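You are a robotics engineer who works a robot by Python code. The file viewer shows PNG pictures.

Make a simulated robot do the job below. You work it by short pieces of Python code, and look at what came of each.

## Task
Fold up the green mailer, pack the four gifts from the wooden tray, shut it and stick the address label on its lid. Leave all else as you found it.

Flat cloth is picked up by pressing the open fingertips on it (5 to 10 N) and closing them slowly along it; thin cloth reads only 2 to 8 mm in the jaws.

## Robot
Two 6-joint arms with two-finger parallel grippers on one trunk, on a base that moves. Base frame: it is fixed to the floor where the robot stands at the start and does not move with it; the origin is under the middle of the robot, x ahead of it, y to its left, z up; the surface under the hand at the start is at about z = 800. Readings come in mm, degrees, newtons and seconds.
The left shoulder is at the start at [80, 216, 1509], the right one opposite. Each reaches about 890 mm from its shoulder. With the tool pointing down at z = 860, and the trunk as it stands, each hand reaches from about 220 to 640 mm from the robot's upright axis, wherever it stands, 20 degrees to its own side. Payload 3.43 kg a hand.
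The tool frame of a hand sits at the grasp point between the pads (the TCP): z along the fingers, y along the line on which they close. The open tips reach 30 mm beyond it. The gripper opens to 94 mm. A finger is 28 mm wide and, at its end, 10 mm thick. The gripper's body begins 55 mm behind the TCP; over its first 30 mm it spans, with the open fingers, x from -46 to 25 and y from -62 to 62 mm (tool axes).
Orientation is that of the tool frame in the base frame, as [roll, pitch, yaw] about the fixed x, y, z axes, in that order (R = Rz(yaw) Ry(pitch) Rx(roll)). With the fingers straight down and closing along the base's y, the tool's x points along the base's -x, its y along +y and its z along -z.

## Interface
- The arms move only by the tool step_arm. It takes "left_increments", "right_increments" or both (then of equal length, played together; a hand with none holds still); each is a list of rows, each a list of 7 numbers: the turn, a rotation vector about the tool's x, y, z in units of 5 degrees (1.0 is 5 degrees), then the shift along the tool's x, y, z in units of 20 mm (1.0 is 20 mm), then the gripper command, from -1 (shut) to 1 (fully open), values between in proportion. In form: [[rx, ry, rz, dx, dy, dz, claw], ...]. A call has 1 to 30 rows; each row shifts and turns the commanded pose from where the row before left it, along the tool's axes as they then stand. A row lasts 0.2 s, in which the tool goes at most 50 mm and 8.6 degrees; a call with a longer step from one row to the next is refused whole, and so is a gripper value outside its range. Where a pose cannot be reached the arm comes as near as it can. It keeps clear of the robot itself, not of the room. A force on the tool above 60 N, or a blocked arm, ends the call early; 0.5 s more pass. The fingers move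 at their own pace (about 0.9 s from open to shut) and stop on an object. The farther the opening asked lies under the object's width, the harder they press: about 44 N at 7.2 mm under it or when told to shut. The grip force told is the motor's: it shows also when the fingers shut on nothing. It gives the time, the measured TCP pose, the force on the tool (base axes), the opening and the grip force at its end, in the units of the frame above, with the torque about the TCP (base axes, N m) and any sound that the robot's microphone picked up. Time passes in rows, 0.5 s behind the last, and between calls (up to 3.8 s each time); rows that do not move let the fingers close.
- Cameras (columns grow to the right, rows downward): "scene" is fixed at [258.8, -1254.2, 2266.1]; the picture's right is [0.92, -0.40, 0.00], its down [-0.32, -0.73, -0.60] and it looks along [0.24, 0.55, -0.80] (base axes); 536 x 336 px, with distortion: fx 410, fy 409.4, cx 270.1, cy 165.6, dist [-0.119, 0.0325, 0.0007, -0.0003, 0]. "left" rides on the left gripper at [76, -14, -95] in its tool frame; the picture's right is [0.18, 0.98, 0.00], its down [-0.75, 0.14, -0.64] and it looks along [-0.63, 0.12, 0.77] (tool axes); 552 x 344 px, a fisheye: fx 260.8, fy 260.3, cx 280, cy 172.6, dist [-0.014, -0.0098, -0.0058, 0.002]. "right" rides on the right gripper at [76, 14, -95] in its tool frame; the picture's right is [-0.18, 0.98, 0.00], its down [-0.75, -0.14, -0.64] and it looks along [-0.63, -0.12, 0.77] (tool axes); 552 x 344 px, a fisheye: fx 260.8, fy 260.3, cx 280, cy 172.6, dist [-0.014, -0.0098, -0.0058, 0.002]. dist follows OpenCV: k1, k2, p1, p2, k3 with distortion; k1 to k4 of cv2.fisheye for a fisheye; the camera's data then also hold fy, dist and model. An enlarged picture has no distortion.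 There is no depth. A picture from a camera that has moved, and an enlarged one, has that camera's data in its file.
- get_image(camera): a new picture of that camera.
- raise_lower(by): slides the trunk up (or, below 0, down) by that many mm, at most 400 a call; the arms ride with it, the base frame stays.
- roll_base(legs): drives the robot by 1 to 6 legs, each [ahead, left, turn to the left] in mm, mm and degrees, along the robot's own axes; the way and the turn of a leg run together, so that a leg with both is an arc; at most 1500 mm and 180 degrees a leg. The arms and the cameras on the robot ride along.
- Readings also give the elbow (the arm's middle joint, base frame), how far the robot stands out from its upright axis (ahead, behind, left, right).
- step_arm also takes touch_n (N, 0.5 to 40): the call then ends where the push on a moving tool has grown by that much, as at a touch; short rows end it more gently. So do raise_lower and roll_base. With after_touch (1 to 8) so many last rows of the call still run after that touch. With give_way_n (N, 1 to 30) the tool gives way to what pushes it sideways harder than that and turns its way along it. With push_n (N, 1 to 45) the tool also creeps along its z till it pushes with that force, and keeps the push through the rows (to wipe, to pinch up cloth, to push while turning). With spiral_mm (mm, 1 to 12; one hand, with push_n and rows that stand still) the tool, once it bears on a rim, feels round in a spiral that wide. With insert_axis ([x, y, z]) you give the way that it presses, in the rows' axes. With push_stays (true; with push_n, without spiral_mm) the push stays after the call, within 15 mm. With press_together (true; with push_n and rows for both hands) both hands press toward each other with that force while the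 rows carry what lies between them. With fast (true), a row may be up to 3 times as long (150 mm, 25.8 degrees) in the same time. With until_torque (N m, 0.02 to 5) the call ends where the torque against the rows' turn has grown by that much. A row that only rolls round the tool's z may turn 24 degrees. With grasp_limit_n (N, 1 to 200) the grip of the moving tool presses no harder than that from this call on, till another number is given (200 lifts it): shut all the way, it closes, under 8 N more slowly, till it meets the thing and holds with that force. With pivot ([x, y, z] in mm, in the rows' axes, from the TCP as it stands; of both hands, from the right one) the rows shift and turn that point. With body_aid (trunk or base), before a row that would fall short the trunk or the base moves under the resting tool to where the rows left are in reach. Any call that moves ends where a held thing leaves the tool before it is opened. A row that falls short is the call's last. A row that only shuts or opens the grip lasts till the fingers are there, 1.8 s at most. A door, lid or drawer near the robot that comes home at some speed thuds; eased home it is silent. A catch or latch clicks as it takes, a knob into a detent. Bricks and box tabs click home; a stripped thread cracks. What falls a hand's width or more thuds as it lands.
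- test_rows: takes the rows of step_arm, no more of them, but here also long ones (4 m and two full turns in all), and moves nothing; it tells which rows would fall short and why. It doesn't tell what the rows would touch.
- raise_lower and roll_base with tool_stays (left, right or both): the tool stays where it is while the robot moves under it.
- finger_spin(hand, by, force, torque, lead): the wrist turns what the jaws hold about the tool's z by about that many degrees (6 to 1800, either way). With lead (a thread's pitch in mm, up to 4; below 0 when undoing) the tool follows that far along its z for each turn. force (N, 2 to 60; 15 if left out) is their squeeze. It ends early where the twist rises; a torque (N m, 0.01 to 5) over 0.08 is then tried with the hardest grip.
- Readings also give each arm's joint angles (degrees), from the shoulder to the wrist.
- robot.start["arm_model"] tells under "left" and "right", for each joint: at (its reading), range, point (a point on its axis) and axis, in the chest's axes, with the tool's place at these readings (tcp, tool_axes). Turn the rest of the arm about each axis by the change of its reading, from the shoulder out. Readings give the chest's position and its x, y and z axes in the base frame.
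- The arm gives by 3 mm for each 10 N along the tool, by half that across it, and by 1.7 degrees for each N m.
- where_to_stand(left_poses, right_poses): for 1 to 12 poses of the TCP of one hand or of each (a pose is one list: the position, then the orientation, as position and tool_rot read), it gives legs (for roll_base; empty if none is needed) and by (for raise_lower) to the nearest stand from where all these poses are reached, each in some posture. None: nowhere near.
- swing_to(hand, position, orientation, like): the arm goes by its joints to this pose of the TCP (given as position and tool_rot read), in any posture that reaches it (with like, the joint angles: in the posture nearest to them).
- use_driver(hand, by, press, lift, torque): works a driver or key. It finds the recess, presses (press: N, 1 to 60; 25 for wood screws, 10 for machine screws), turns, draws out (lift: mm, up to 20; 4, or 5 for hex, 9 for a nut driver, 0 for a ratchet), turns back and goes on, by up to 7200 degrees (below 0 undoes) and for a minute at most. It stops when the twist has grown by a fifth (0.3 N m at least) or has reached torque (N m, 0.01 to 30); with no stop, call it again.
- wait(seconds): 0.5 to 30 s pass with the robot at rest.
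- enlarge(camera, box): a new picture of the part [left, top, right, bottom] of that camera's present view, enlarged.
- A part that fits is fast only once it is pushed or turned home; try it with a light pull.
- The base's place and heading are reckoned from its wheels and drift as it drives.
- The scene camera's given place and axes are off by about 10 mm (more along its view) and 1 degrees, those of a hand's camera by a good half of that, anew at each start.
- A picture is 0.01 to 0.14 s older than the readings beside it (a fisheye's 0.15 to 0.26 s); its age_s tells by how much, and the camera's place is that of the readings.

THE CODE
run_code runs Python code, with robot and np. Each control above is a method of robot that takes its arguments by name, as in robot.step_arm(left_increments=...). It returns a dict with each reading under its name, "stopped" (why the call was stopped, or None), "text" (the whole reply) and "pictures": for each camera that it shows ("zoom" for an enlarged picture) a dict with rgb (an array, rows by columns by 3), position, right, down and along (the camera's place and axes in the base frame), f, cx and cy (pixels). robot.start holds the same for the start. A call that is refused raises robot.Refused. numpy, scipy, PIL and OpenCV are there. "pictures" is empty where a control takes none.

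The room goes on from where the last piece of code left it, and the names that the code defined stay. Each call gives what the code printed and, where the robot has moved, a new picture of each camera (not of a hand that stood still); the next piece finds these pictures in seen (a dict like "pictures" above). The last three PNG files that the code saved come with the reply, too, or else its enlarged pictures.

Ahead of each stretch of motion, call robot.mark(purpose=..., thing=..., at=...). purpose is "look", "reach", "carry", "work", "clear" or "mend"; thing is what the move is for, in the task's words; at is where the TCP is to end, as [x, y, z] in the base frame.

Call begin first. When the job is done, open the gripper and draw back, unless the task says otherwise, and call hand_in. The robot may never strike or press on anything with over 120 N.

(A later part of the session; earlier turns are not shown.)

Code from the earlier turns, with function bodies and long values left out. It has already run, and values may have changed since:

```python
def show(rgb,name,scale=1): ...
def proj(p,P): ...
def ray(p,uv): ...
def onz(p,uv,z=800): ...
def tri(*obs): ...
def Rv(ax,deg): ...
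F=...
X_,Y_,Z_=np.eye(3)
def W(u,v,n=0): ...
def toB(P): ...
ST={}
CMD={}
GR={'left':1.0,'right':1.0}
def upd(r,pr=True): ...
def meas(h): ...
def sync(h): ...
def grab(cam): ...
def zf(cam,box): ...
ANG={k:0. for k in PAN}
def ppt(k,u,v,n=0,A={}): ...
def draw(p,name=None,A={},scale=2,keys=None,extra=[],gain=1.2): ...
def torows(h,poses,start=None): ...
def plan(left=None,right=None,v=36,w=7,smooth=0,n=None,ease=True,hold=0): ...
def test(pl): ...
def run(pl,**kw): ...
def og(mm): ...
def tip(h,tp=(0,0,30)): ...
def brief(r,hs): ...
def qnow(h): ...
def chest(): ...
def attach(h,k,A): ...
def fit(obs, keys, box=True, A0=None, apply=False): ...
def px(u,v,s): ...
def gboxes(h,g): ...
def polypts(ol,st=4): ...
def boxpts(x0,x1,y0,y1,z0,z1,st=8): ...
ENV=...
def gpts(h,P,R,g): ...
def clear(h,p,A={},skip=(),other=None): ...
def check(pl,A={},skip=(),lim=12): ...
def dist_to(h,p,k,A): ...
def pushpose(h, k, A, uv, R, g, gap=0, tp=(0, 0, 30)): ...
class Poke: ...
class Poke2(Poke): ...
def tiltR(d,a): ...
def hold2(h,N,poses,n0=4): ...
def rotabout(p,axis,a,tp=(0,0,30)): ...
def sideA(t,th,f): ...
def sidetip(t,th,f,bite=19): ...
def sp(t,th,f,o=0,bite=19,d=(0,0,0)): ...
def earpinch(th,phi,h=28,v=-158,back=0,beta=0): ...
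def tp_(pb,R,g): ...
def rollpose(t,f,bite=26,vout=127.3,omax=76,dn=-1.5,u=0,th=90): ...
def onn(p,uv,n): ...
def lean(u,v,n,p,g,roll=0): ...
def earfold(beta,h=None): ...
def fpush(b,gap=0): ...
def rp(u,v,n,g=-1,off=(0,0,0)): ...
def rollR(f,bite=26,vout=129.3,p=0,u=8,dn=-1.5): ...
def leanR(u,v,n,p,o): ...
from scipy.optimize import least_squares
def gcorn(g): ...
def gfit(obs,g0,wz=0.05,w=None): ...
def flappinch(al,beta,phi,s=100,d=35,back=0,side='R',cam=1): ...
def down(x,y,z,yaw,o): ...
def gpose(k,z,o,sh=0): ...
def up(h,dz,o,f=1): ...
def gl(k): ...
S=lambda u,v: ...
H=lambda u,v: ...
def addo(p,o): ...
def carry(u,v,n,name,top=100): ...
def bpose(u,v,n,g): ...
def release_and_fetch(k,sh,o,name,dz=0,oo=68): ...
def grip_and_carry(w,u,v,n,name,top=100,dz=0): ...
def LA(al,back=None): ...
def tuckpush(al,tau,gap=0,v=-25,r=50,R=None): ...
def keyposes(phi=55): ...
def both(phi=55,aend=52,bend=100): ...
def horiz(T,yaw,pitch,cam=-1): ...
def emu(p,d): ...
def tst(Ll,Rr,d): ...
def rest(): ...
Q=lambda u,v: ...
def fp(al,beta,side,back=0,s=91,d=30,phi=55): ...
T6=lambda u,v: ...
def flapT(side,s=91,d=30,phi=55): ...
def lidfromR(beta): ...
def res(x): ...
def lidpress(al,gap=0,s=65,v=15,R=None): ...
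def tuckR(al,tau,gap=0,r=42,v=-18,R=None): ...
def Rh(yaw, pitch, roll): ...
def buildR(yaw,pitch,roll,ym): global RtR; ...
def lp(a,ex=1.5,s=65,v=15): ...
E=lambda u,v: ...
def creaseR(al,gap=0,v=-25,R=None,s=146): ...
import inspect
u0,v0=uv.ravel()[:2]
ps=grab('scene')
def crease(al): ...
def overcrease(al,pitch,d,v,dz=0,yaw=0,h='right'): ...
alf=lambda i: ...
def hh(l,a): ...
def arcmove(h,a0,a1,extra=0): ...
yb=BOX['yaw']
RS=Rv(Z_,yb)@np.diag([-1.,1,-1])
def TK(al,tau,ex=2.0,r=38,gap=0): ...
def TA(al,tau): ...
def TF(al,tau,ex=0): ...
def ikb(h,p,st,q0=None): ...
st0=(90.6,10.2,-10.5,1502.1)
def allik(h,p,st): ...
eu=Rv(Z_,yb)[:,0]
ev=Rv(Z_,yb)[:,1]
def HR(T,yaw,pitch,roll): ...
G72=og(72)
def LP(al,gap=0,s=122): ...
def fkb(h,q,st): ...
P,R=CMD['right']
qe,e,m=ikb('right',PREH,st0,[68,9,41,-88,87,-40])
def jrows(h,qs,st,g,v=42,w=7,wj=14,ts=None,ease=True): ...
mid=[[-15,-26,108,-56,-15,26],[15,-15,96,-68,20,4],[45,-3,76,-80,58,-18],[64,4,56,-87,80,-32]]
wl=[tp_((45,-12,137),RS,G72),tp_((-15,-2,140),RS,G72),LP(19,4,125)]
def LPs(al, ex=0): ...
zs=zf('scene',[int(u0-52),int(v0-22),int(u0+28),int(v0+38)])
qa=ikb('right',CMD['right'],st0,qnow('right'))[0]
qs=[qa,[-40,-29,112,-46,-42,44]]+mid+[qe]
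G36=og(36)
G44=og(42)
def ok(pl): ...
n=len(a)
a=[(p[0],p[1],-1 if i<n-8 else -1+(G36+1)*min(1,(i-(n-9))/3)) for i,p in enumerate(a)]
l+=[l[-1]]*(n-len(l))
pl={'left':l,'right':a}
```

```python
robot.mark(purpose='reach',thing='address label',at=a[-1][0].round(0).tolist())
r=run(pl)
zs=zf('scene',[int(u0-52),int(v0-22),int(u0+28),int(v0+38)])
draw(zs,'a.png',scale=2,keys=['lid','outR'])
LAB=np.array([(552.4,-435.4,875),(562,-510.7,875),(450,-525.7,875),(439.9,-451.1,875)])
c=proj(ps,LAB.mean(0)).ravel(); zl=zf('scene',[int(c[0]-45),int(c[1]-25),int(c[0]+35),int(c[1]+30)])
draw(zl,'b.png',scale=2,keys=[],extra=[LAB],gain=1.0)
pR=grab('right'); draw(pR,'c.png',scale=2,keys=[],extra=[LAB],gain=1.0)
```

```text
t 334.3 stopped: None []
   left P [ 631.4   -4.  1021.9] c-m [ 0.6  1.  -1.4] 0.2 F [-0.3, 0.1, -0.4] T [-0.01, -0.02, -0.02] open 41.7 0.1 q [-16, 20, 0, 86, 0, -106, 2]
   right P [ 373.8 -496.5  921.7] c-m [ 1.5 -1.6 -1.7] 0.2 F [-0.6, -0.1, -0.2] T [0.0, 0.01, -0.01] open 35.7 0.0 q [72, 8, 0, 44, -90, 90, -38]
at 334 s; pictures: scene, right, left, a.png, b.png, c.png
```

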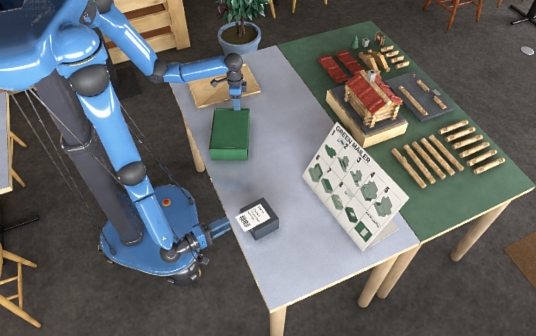

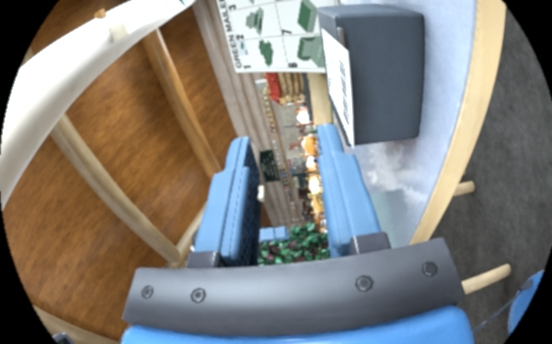

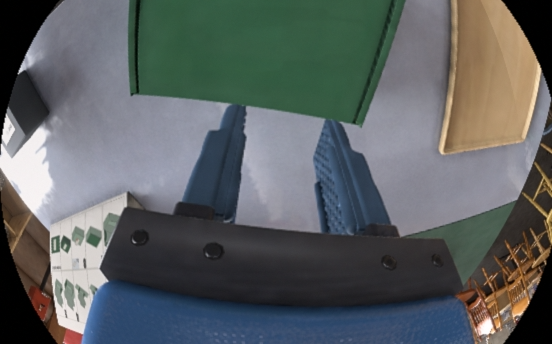

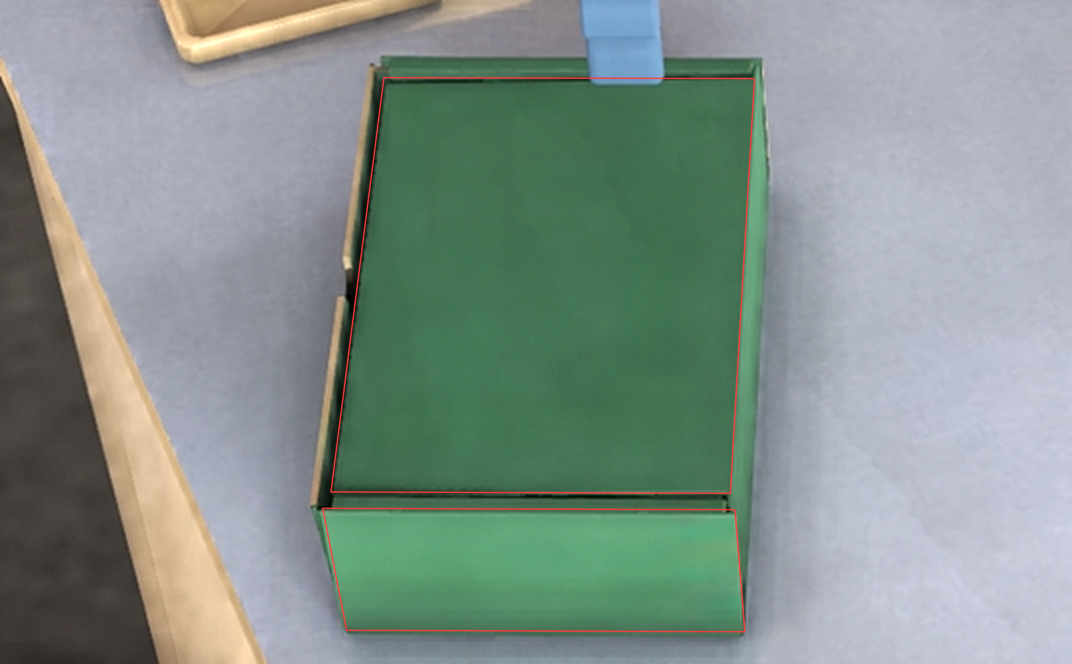

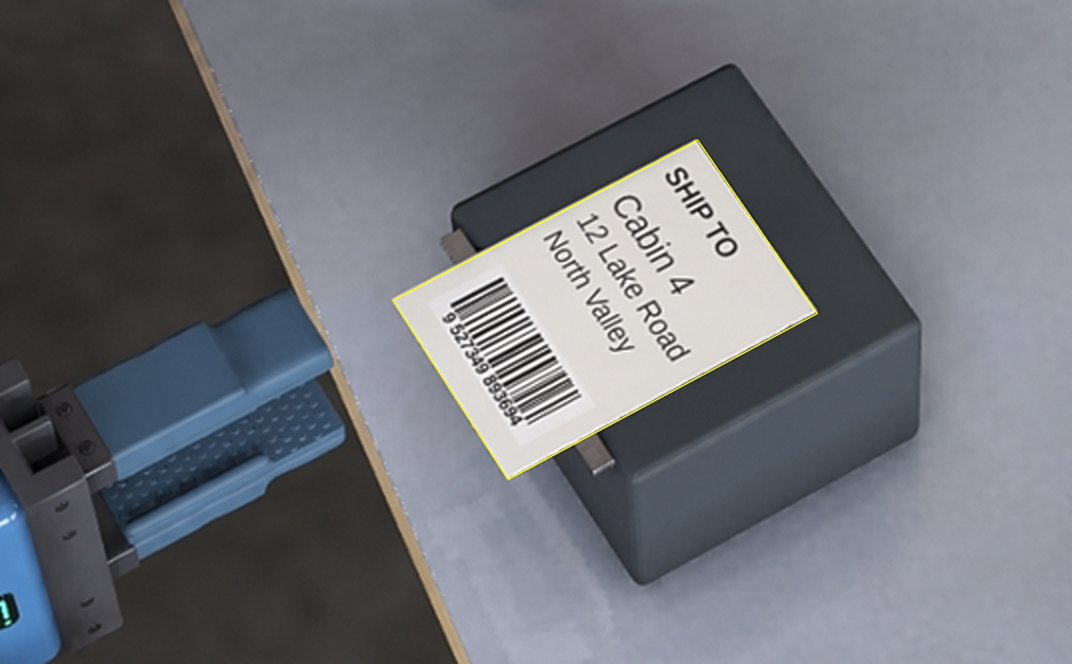

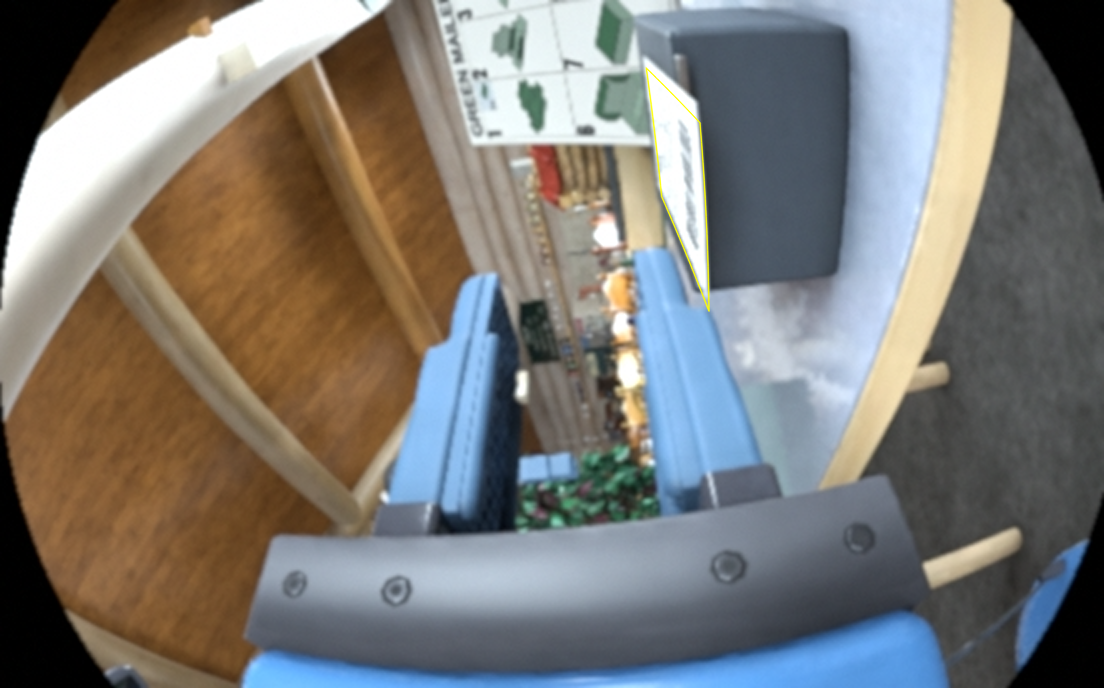

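```python
zA=zf('right',[290,10,400,170]); 
robot.mark(purpose='reach',thing='address label',at=(CMD['right'][0]-[0,0,45]).round(0).tolist())
r=upd(robot.raise_lower(by=-45),False)
for h in ('left','right'): CMD[h]=(CMD[h][0]+[0,0,-45],CMD[h][1])
brief(r,{}); print(chest())
zB=zf('right',[220,10,330,170]); pR=grab('right')
draw(zA,'a.png',scale=2,keys=[],extra=[LAB],gain=.9); draw(zB,'b.png',scale=2,keys=[],extra=[LAB],gain=.9); print(zA['rgb'].shape)
```

```text
t 335.4 stopped: None []
   left P [630.8  -3.5 977.1] c-m [ 1.2  0.5 -1.6] 0.2 F [0.3, -0.7, -0.4] T [-0.02, -0.02, 0.01] open 41.7 0.1 q [-16, 20, 0, 86, 0, -106, 2]
   right P [ 374.1 -496.8  877.6] c-m [ 1.2 -1.3 -2.6] 0.1 F [-0.5, 0.2, 0.5] T [-0.02, 0.02, 0.01] open 35.7 0.1 q [72, 8, 0, 44, -90, 90, -38]
[  88.9   10.  1456.2]
(552, 552, 3)
at 335 s; pictures: scene, right, left, a.png, b.png
```

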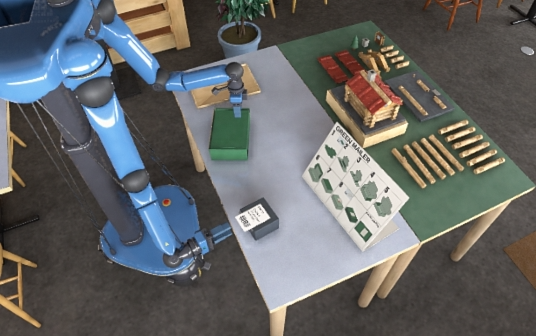

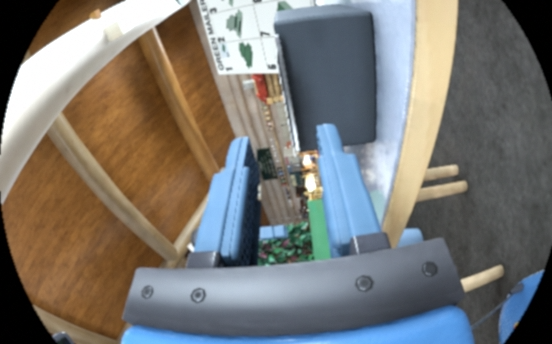

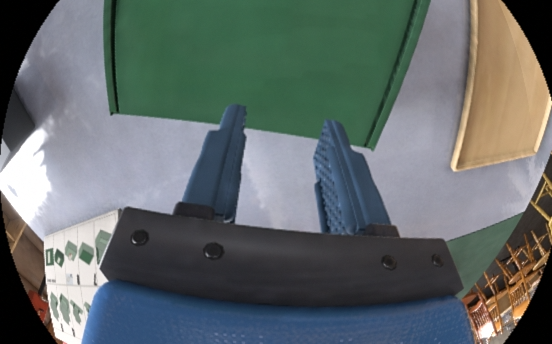

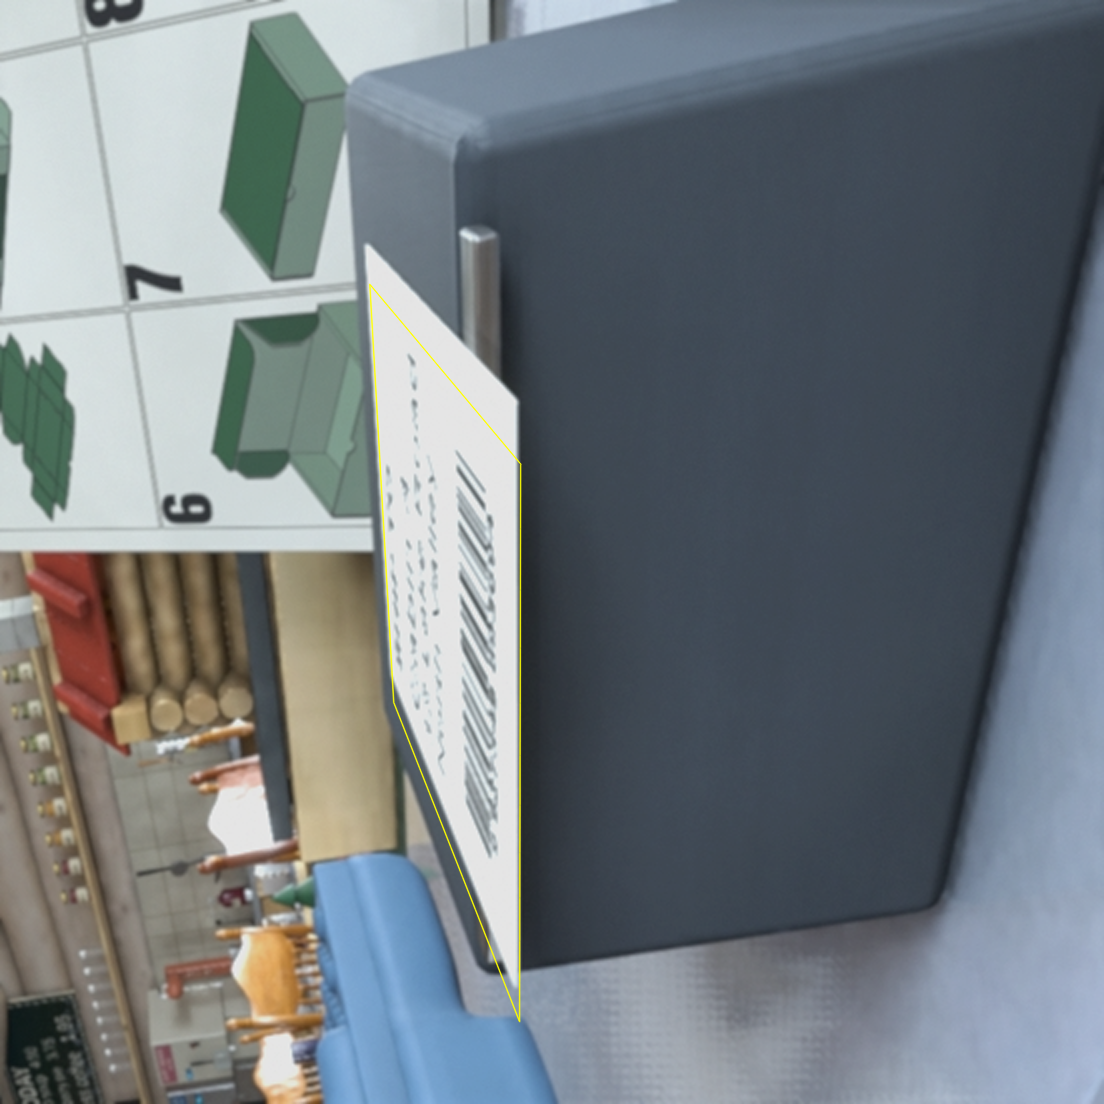

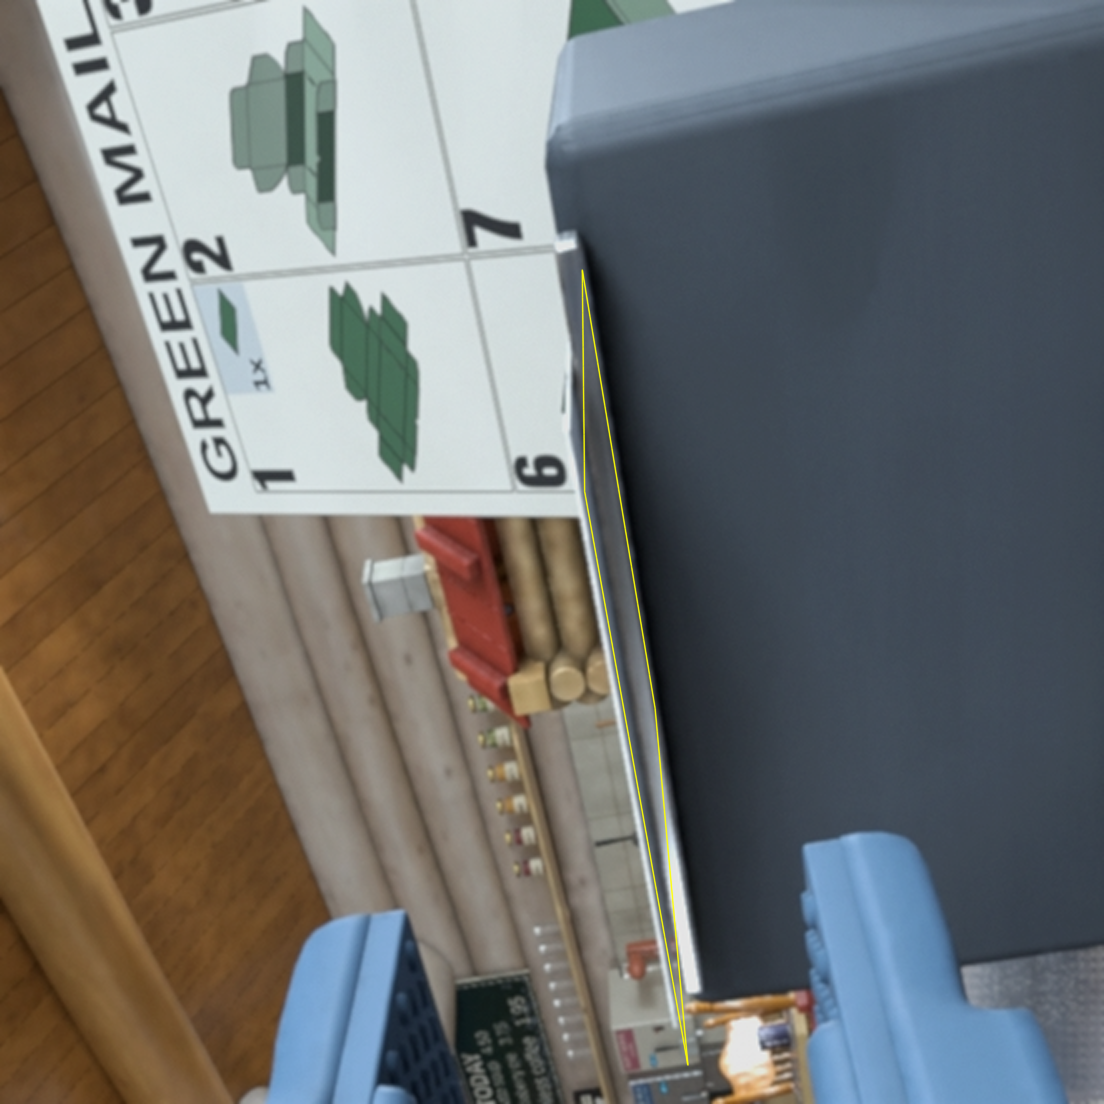

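```python
def labc(x): return np.array([x[0],x[1],x[2]])+np.array([[113,37.8,0],[113,-37.8,0],[0,-37.8,0],[0,37.8,0]])@Rv(Z_,x[3]).T
ob=[(zA,px(366,244,2),1),(zA,px(518,402,2),2),(zA,px(519,990,2),3),(zB,px(565,428,2),2),(zB,px(675,1028,2),3)]
def res(x):
    C=labc(x); r=[]
    for p,uv,k in ob:
        o,d=ray(p,uv); e=C[k]-o; r+=list(e-d*(e@d))
    return np.r_[r,(x[3]-7.8)*1.5,(x[0]-445)*.1]
s=least_squares(res,[445,-488,875,7.8]); print(s.x.round(1),np.linalg.norm(s.fun[:15].reshape(-1,3),axis=1).round(1))
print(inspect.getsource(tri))
for a_,b_ in [((518,402),(565,428)),((519,990),(675,1028)),((478,236),(556,250))]: print(tri([(zA,px(*a_,2)),(zB,px(*b_,2))]) if 1 else '')
LX=s.x
# hand in the scene picture against its reading
zl=zf('scene',[int(c[0]-45),int(c[1]-25),int(c[0]+35),int(c[1]+30)])
P,R=meas('right'); F=[[P+R@[x,y,z] for x,z in [(-14,30),(14,30),(14,13),(-14,13)]] for y in (-27.5,17.85)]
draw(zl,'a.png',scale=2,keys=[],extra=[labc(LX)]+F,gain=1.0)
```

```text
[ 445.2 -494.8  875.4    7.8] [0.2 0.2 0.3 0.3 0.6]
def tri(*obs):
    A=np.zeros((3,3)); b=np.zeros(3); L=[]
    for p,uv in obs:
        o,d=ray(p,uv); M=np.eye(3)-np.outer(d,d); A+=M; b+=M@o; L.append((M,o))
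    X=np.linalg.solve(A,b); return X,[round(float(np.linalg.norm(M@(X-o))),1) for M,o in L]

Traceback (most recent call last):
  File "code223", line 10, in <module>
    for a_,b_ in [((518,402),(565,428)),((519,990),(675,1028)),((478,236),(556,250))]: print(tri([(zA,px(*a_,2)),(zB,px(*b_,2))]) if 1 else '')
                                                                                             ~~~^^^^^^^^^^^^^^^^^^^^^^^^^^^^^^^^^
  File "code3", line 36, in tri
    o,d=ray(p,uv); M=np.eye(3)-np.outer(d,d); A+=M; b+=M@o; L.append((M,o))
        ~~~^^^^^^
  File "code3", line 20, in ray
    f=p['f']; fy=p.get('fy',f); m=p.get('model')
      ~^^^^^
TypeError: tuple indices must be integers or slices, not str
at 335 s; pictures: none, as the robot has not moved
```

```python
LX=s.x
for a_,b_ in [((518,402),(565,428)),((519,990),(675,1028)),((478,236),(556,250)),((492,966),(690,992))]:
    X,e=tri((zA,px(*a_,2)),(zB,px(*b_,2))); print(X.round(1),e,'label frame',(Rv(Z_,-7.8)@(X-LX[:3])).round(1))
zl=zf('scene',[int(c[0]-45),int(c[1]-25),int(c[0]+35),int(c[1]+30)])
P,R=meas('right'); F=[[P+R@[x,y,z] for x,z in [(-14,30),(14,30),(14,13),(-14,13)]] for y in (-27.5,17.85)]
draw(zl,'a.png',scale=2,keys=[],extra=[labc(LX)]+F,gain=1.0)
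for uv in [(440,237),(595,475),(393,299),(508,479)]: 
    X=onz(zl,px(*uv,2),874.5); print(uv,(Rv(Z_,-7.8)@(X-LX[:3])).round(1))
```

```text
[ 449.  -532.7  875.6] [0.0, 0.0] label frame [ -1.4 -38.1   0.2]
[ 438.4 -459.1  875.6] [0.3, 0.3] label frame [-1.8 36.3  0.2]
[ 474.9 -540.8  874.6] [0.1, 0.1] label frame [ 23.2 -49.6  -0.9]
[ 462.4 -442.5  874. ] [0.6, 0.6] label frame [24.2 49.5 -1.5]
(440, 237) [25.  56.7 -0.9]
(595, 475) [ 24.6 -44.2  -0.9]
(393, 299) [ 1.1 44.5 -0.9]
(508, 479) [  0.8 -31.1  -0.9]
at 335 s; pictures: a.png
```

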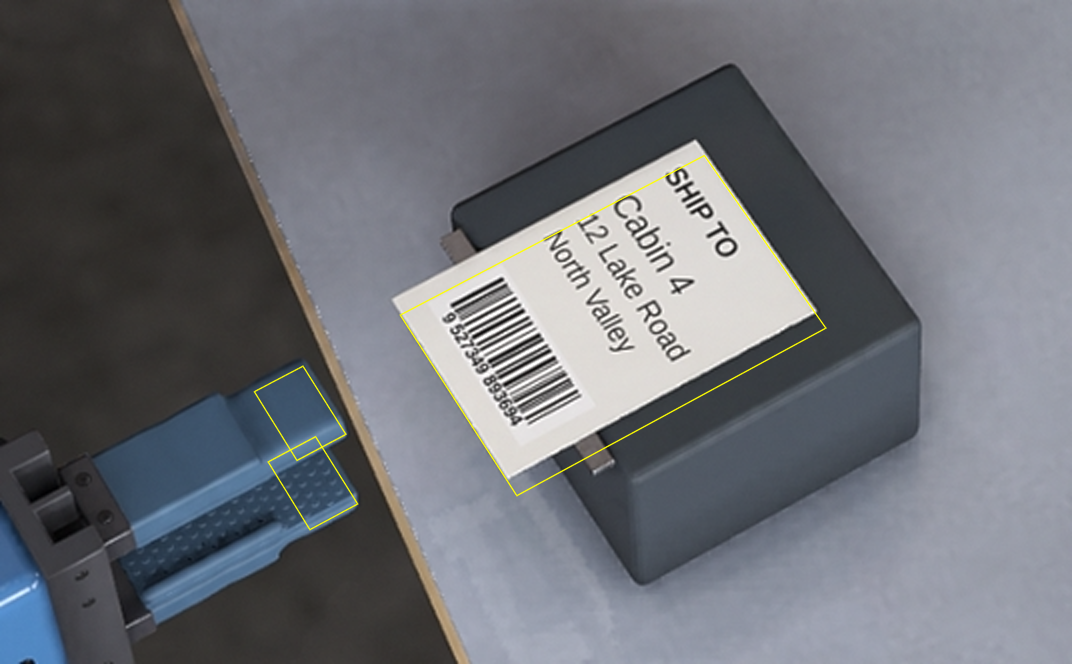

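```python
LE=np.array([445.3,-493.0,875.4]); el=Rv(Z_,7.8)[:,0]
off=np.array([1.2,-1.3,-2.2])
PICK=horiz(LE+el*18+off,7.8,0,cam=-1)+(og(16),)
pl=plan(right=[addo(PICK,-el*35)[:2]+(og(24),),PICK],v=18,hold=0); 
assert ok(pl)
robot.mark(purpose='reach',thing='address label',at=PICK[0].round(0).tolist())
r=run(pl)
print((Rv(Z_,-7.8)@(tip('right')-LE)).round(1))
zC=zf('right',[220,60,350,190]); show(zC['rgb'],'a.png',2)
zl=zf('scene',[int(c[0]-35),int(c[1]-18),int(c[0]+20),int(c[1]+22)]); show(zl['rgb'],'b.png',2)
```

```text
6 rows: every row is in reach
t 337.5 stopped: None []
   left P [631.3  -3.  976.9] c-m [ 0.7 -0.  -1.4] 0.2 F [-0.5, -0.2, 0.3] T [-0.02, 0.03, 0.01] open 41.7 0.1 q [-16, 20, 0, 86, 0, -106, 2]
   right P [ 433.3 -496.3  876.5] c-m [ 1.3  0.4 -3.3] 0.1 F [-0.4, 0.4, -0.7] T [0.01, 0.0, -0.01] open 20.6 0.0 q [62, 11, 0, 39, -83, 82, -40]
[17.7 -1.6  1.1]
at 337 s; pictures: scene, right, a.png, b.png
```

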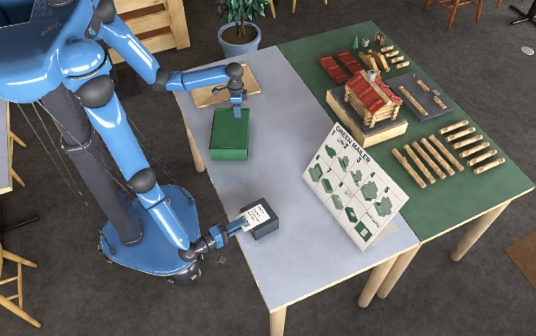

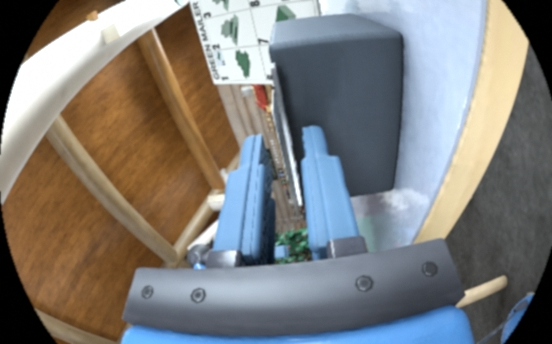

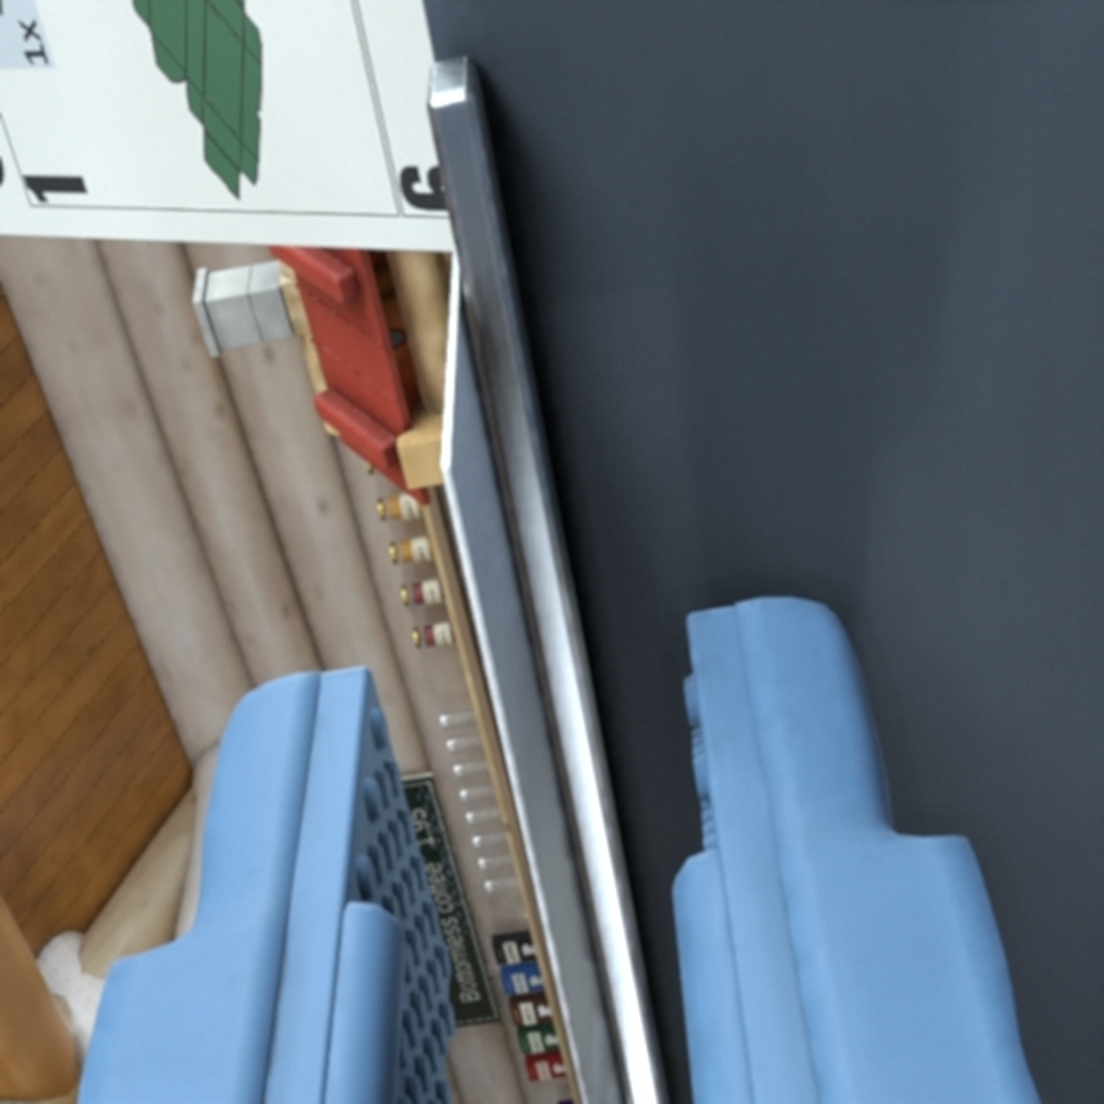

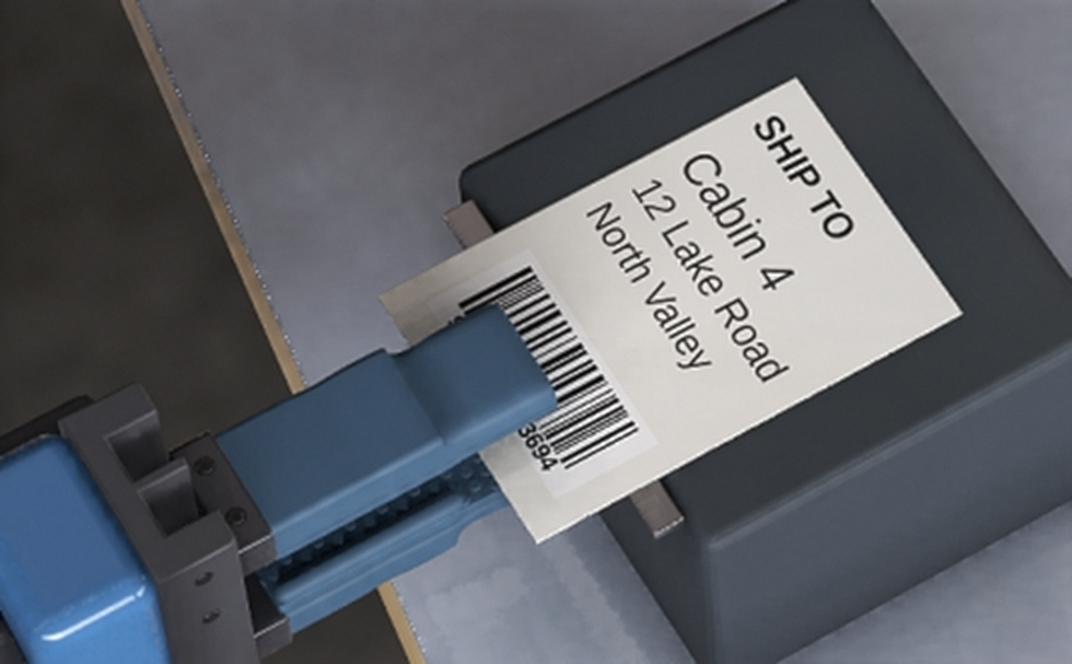

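```python
P,R=CMD['right']
robot.mark(purpose='reach',thing='address label',at=P.round(0).tolist())
r=run({'right':[(P,R,-1)]})
robot.mark(purpose='carry',thing='address label',at=(P-el*25+[0,0,16]).round(0).tolist())
r=run({'right':[(P-el*4+[0,0,1.5],R,-1),(P-el*9+[0,0,4],R,-1),(P-el*15+[0,0,9],R,-1),(P-el*20+[0,0,16],R,-1)]},touch_n=9)
zC=zf('right',[220,20,350,170]); show(zC['rgb'],'a.png',2)
zl=zf('scene',[int(c[0]-35),int(c[1]-18),int(c[0]+20),int(c[1]+22)]); show(zl['rgb'],'b.png',2)
```

```text
t 338.6 stopped: None []
   left P [631.3  -3.  976.9] c-m [ 0.7 -0.  -1.4] 0.2 F [-0.5, -0.1, 0.1] T [0.01, 0.01, 0.0] open 41.7 0.2 q [-16, 20, 0, 86, 0, -106, 2]
   right P [ 433.8 -496.5  875.2] c-m [ 0.8  0.6 -2. ] 0.1 F [0.3, -0.4, -0.1] T [-0.02, 0.0, 0.02] open 0.0 40.5 q [61, 11, 0, 39, -83, 82, -41]
t 340.3 stopped: None []
   left P [631.4  -3.  976.8] c-m [ 0.6 -0.  -1.3] 0.2 F [-0.4, -0.3, 0.2] T [-0.03, -0.02, 0.0] open 41.7 0.0 q [-16, 20, 0, 86, 0, -106, 2]
   right P [ 413.2 -498.8  890.8] c-m [ 1.6  0.2 -1.6] 0.1 F [1.2, -0.4, 0.1] T [0.02, 0.02, -0.01] open 0.0 40.1 q [65, 7, 0, 49, -86, 84, -35]
at 340 s; pictures: scene, right, a.png, b.png
```

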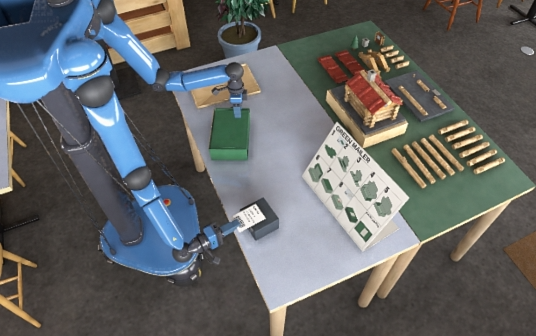

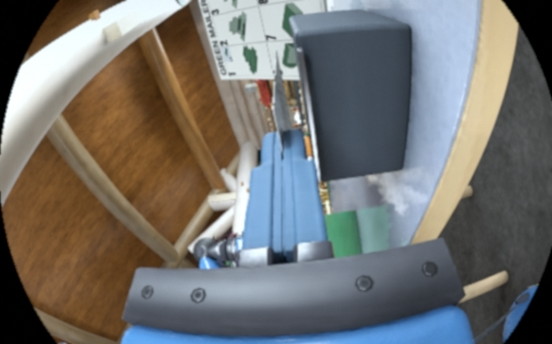

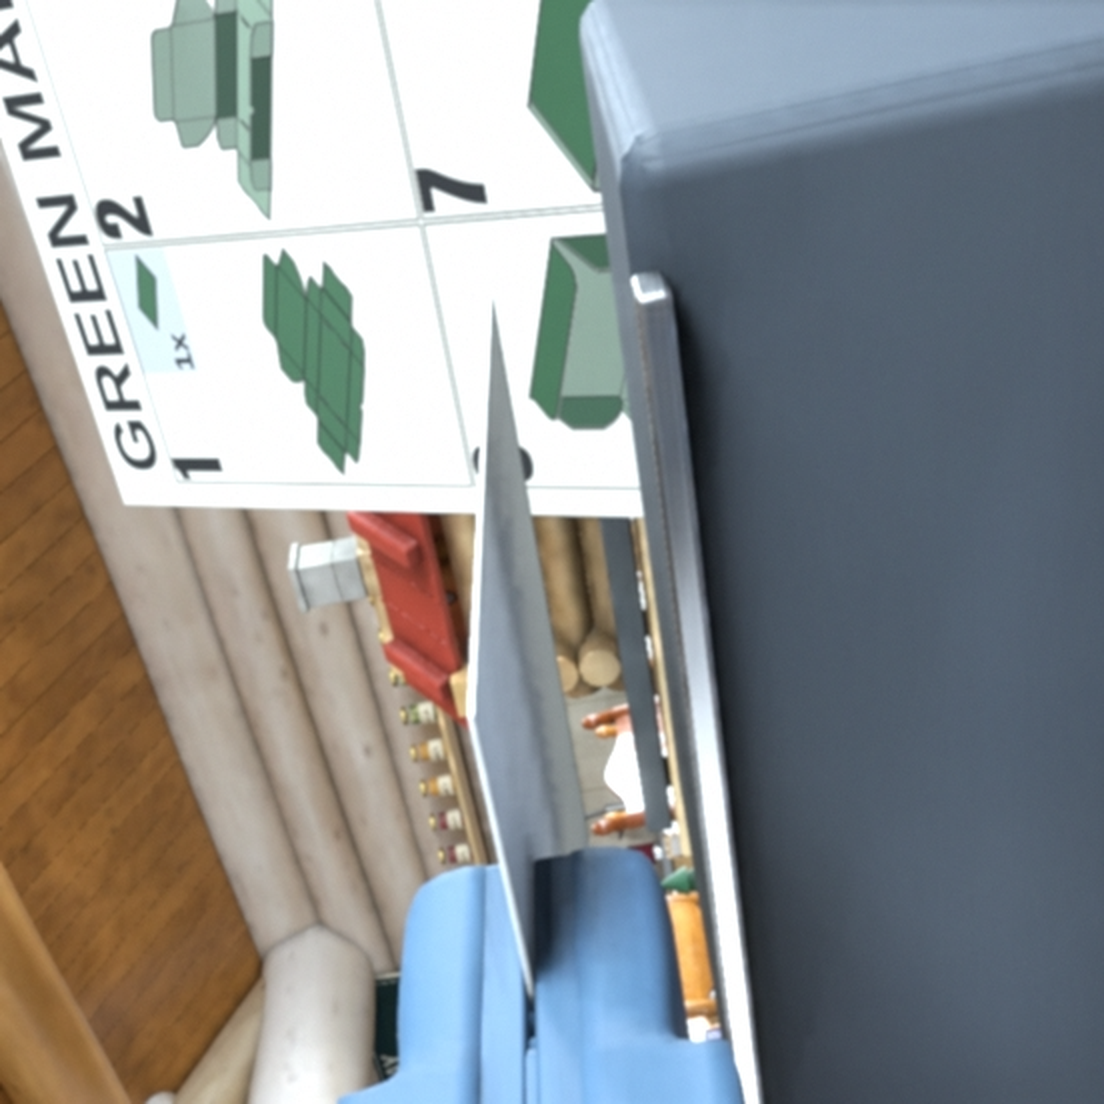

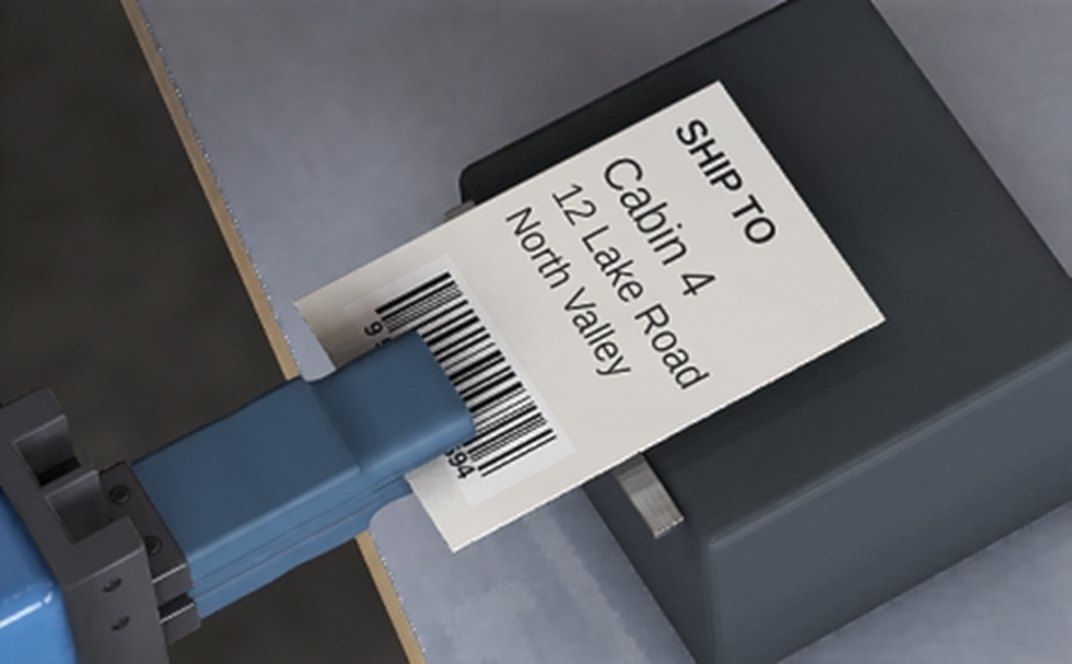

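```python
P,R=meas('right')
pts=[onz(zl,px(*uv,2),P[2]) for uv in [(719,82),(886,321),(454,552),(294,303)]]
print('scene',[(R.T@(X+[0,-2.5,0]-P)).round(1).tolist() for X in pts])
for uv,xx in [((494,300),37.8),((470,720),37.8)]:
    o,d=ray(zC,px(*uv,2)); o=R.T@(o-P); d=R.T@d
    print('hand: at x=37',(o+d*(37-o[0])/d[0]).round(1),' at y=0',(o-d*o[1]/d[1]).round(1))
st1=(chest()[0],chest()[1],-10.5,chest()[2])
VL=-8; PT=11.
def LABP(n_far,u_far=56.5,pitch=PT):
    R=horiz((0,0,0),yb,pitch)[1]; return (W(u_far,VL,n_far)-R@[0,0,125.5],R,-1)
print(toB(LABP(77.8)[0]+LABP(77.8)[1][:,2]*30))
qp=ikb('right',CMD['right'],st1,qnow('right'))[0]; print(qp.round())
for nf in (77.8,100,120): print(nf,allik('right',LABP(nf),st1))
```

```text
scene [[-41.3, 0.0, 125.3], [34.3, 0.0, 125.3], [33.8, 0.0, 12.3], [-41.6, 0.0, 12.1]]
hand: at x=37 [ 37.    1.  134.3]  at y=0 [ 32.4   0.  155.8]
hand: at x=37 [37.  -0.  14.9]  at y=0 [37.1  0.  14.6]
[-37.24539602  -8.          96.02225906]
[ 64.   7.  48. -86.  84. -35.]
77.8 [[-66, 9, 57, -84, -77, 22], [-66, 9, 57, 96, 77, -158]]
100 [[-66, 7, 65, -82, -77, 17], [-66, 7, 65, 98, 77, -163]]
120 [[-66, 5, 71, -82, -78, 12], [-66, 5, 71, 99, 78, -168]]
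at 340 s; pictures: none, as the robot has not moved
```

```python
def LABP(n_far,u_far=56.,pitch=PT):
    R=horiz((0,0,0),yb,pitch)[1]; return (W(u_far,VL,n_far)-R@[-3,0,125.5],R,-1)
qE=ikb('right',LABP(100),st1,[-66,7,65,-82,-77,17])[0]; qD=ikb('right',addo(LABP(128),-ev*45-eu*8),st1,qE)[0]; print(qD.round(),qE.round())
qs=[qp,[58,1,64,-84,77,-27],[42,-5,76,-82,57,-16],[10,-13,87,-80,18,-6],[-20,-14,89,-78,-19,2],[-45,-8,86,-78,-52,6],qD,qE]
ts=np.array([0,14,32,64,94,119,138,150.])
a,QQ=jrows('right',qs,st1,-1,ts=ts,v=40,w=6,wj=11)
LPTS=np.array([[x,0,z] for x in np.linspace(-41,35,9) for z in np.linspace(12,126,12)])
def labclear(p):
    X=LPTS@p[1].T+p[0]; out=[]
    for k,Q in list(ENV.items())+[('left',gpts('left',*meas('left'),GR['left']))]:
        out.append((round(float(np.linalg.norm(X[:,None]-Q[None,::max(1,len(Q)//1500)],axis=2).min())),k))
    return sorted(out)[:2],round(float(X[:,2].min()))
for p,q in zip(a,QQ): print(q.round(),(p[0]+p[1][:,2]*30).round(0),p[1][:,2].round(2),'roll',round(np.degrees(np.arcsin(p[1][2,0]))),clear('right',p)[:1],labclear(p))
print(ok({'right':a}))
```

```text
[-66.  -3.  82. -81. -78.  10.] [-66.   6.  65. -82. -77.  16.]
[ 64.   6.  51. -86.  83. -34.] [ 449. -494.  897.] [0.99 0.14 0.  ] roll 1 [(8.0, 'disp', 'tip')] ([(20, 'disp'), (277, 'sheet')], 897)
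[ 61.   3.  59. -85.  80. -30.] [ 463. -489.  915.] [0.99 0.13 0.  ] roll 2 [(21.4, 'disp', 'finger')] ([(37, 'disp'), (270, 'sheet')], 914)
[ 55.  -1.  68. -83.  73. -24.] [ 493. -471.  933.] [ 0.99  0.12 -0.01] roll 0 [(33.8, 'disp', 'rail')] ([(56, 'disp'), (249, 'sheet')], 931)
[ 47.  -3.  73. -82.  63. -19.] [ 524. -450.  938.] [ 1.    0.09 -0.05] roll -3 [(8.1, 'disp', 'rail')] ([(59, 'disp'), (221, 'sheet')], 932)
[ 39.  -6.  78. -82.  53. -15.] [ 551. -422.  938.] [ 1.    0.06 -0.08] roll -5 [(10.3, 'disp', 'rail')] ([(57, 'disp'), (193, 'sheet')], 927)
[ 30.  -9.  81. -81.  42. -12.] [ 569. -388.  934.] [ 0.99  0.03 -0.12] roll -7 [(17.0, 'disp', 'rail')] ([(54, 'disp'), (170, 'sheet')], 919)
[ 21. -11.  85. -81.  32.  -9.] [ 581. -353.  929.] [ 0.99 -0.   -0.16] roll -7 [(25.5, 'disp', 'cam')] ([(54, 'disp'), (153, 'sheet')], 909)
[ 12. -13.  87. -80.  21.  -7.] [ 590. -321.  924.] [ 0.98 -0.03 -0.2 ] roll -8 [(27.7, 'disp', 'cam')] ([(70, 'disp'), (141, 'sheet')], 900)
[  3. -13.  88. -79.  10.  -4.] [ 597. -292.  919.] [ 0.97 -0.07 -0.24] roll -9 [(49.8, 'disp', 'cam')] ([(93, 'disp'), (131, 'sheet')], 891)
[ -6. -14.  88. -79.  -1.  -2.] [ 599. -262.  914.] [ 0.96 -0.1  -0.27] roll -9 [(79.0, 'table', '')] ([(119, 'disp'), (131, 'sheet')], 882)
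[-14. -14.  89. -78. -12.   1.] [ 596. -233.  908.] [ 0.95 -0.14 -0.29] roll -9 [(58.4, 'outR', 'tip')] ([(140, 'sheet'), (145, 'disp')], 875)
[-23. -14.  89. -78. -23.   3.] [ 588. -207.  904.] [ 0.93 -0.18 -0.31] roll -7 [(36.0, 'outR', 'tip')] ([(140, 'left'), (156, 'sheet')], 870)
[-31. -12.  88. -78. -33.   4.] [ 588. -181.  908.] [ 0.92 -0.23 -0.31] roll -6 [(11.5, 'outR', 'rail')] ([(115, 'left'), (172, 'sheet')], 875)
[-39. -10.  87. -78. -44.   5.] [ 586. -150.  917.] [ 0.91 -0.28 -0.3 ] roll -4 [(6.5, 'ridgeR', 'rail')] ([(85, 'left'), (194, 'sheet')], 885)
[-47.  -8.  86. -78. -55.   6.] [ 574. -117.  924.] [ 0.9  -0.33 -0.28] roll -3 [(10.8, 'ridgeR', 'rail')] ([(59, 'left'), (226, 'sheet')], 895)
[-56.  -6.  85. -79. -66.   7.] [550. -88. 933.] [ 0.9  -0.36 -0.26] roll -1 [(22.1, 'front', 'rail')] ([(43, 'left'), (260, 'disp')], 907)
[-64.  -5.  83. -80. -75.   8.] [524. -61. 943.] [ 0.89 -0.4  -0.21] roll 0 [(49.5, 'lid', 'tip')] ([(30, 'left'), (273, 'tray')], 922)
[-66.   0.  76. -82. -78.  12.] [529. -31. 941.] [ 0.89 -0.41 -0.18] roll 0 [(47.5, 'lid', 'finger')] ([(18, 'left'), (246, 'tray')], 923)
[-66.   5.  69. -82. -78.  15.] [540. -15. 927.] [ 0.89 -0.41 -0.19] roll 0 [(33.0, 'lid', 'finger')] ([(32, 'left'), (225, 'tray')], 909)
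[-66.   6.  65. -82. -77.  16.] [544.  -8. 921.] [ 0.89 -0.4  -0.19] roll 0 [(27.2, 'lid', 'finger')] ([(38, 'left'), (216, 'tray')], 902)
20 rows: right hand would fall short: row 17, 18, 19, 20 (row 17: the arm would meet the robot's body; short by 20.0 mm and 2.0 degrees; no clear posture reaches the last pose from here; it does with the base 0.0 mm ahead and 100.0 to the left; it does with the tool turned by [12.0, 18.0, 21.0] degrees about the base axes; with body_aid the robot looks for a place from which the rows are in reach)
False
at 340 s; pictures: scene
```

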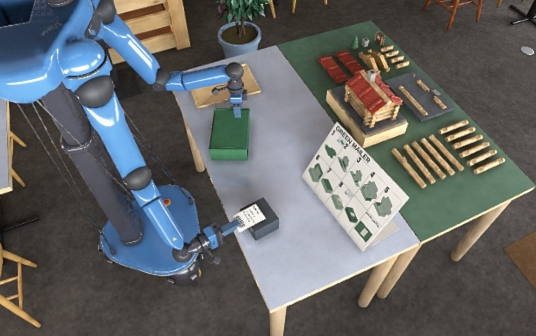

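```python
hd=np.array([np.cos(np.radians(-10.5)),np.sin(np.radians(-10.5))]); lf=np.array([-hd[1],hd[0]])
PIN=tp_((58,VL,80),RS,G44)
for ah,le,tn in [(0,100,0),(0,130,0),(-30,110,0),(-40,140,0),(0,160,0),(0,80,10)]:
    d=tuple(np.r_[ah*hd+le*lf,0,tn].round(0).tolist()); st=(st1[0]+d[0],st1[1]+d[1],-10.5+tn,st1[3])
    seq=[LABP(125),LABP(78),addo(LABP(78),-LABP(78)[1][:,2]*30),addo(LABP(120),-LABP(78)[1][:,2]*35-ev*40)]
    qq=[ikb('right',p,st,[-50,7,65,-82,-60,17])[0].round().tolist() for p in seq]
    pl_={'right':[p for p in a[:14]]+[emu(p,d) for p in seq],'left':[CMD['left']+(G44,)]*14+[emu(addo(PIN,np.array([0,0,60])),d)]+[emu(PIN,d)]*3}
    r_=robot.test_rows(**{h+'_increments':torows(h,p) for h,p in pl_.items()}); print((ah,le,tn),qq[1],qq[3],[l[:130] for l in r_['text'].split('\n')])
```

```text
(0, 100, 0) [-58.0, -7.0, 76.0, -86.0, -69.0, 19.0] [-63.0, -17.0, 94.0, -82.0, -75.0, 11.0] ["right hand would fall short: row 17, 18 (row 17: the arm would meet the robot's body; short by 10.0 mm and 0.0 degrees; no clear p"]
(0, 130, 0) [-55.0, -11.0, 79.0, -87.0, -66.0, 19.0] [-59.0, -21.0, 97.0, -83.0, -71.0, 11.0] ['every row is in reach']
(-30, 110, 0) [-52.0, -5.0, 74.0, -88.0, -64.0, 18.0] [-56.0, -16.0, 94.0, -83.0, -68.0, 9.0] ['every row is in reach']
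(-40, 140, 0) [-46.0, -8.0, 77.0, -90.0, -58.0, 18.0] [-49.0, -19.0, 95.0, -85.0, -61.0, 9.0] ['every row is in reach']
(0, 160, 0) [-50.0, -14.0, 82.0, -89.0, -62.0, 19.0] [-54.0, -25.0, 99.0, -84.0, -66.0, 12.0] ['every row is in reach']
(0, 80, 10) [-55.0, -9.0, 78.0, -83.0, -76.0, 19.0] [-62.0, -19.0, 96.0, -80.0, -83.0, 12.0] ['every row is in reach']
at 340 s; pictures: scene
```

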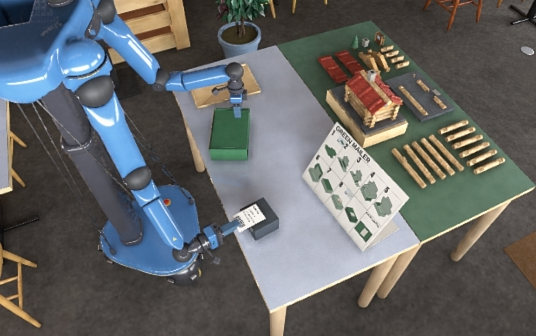

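```python
robot.mark(purpose='carry',thing='address label',at=LABP(78)[0].round(0).tolist())
r=upd(robot.roll_base(legs=[[-35,130,0]]),False); sync('left'); sync('right'); brief(r,{})
print(ST['robot x, y, heading'],chest())
zs=zf('scene',[int(u0-52),int(v0-32),int(u0+28),int(v0+38)])
P,R=meas('left'); F=[[P+R@[x,-30.5,z] for x,z in [(-14,30),(14,30),(14,13),(-14,13)]]]
draw(zs,'a.png',scale=2,keys=['lid','outR'],extra=F)
pL=grab('left'); draw(pL,'b.png',scale=2,keys=['lid','outR','outL'],gain=1.3)
P,R=meas('right'); c2=proj(ps,P).ravel(); zl=zf('scene',[int(c2[0]-25),int(c2[1]-22),int(c2[0]+55),int(c2[1]+35)])
draw(zl,'c.png',scale=2,keys=[],extra=[[P+R@[x,0,z] for x,z in [(-41.3,125.3),(34.3,125.3),(33.8,12.3),(-41.6,12.1)]]],gain=1.)
```

```text
t 342.3 stopped: None []
   left P [619.7 130.  975.4] c-m [0. 0. 0.] 0.0 F [0.0, 0.7, 0.4] T [0.0, -0.02, 0.02] open 41.7 0.0 q [-16, 20, 0, 86, 0, -106, 2]
   right P [ 401.  -363.   891.1] c-m [0. 0. 0.] 0.0 F [0.0, 0.7, -0.8] T [0.03, -0.02, 0.05] open 0.0 40.8 q [65, 7, 0, 49, -86, 84, -35]
[74.0, 142.9, -10.6] [  77.2  144.7 1456.3]
at 342 s; pictures: scene, right, left, a.png, b.png, c.png
```

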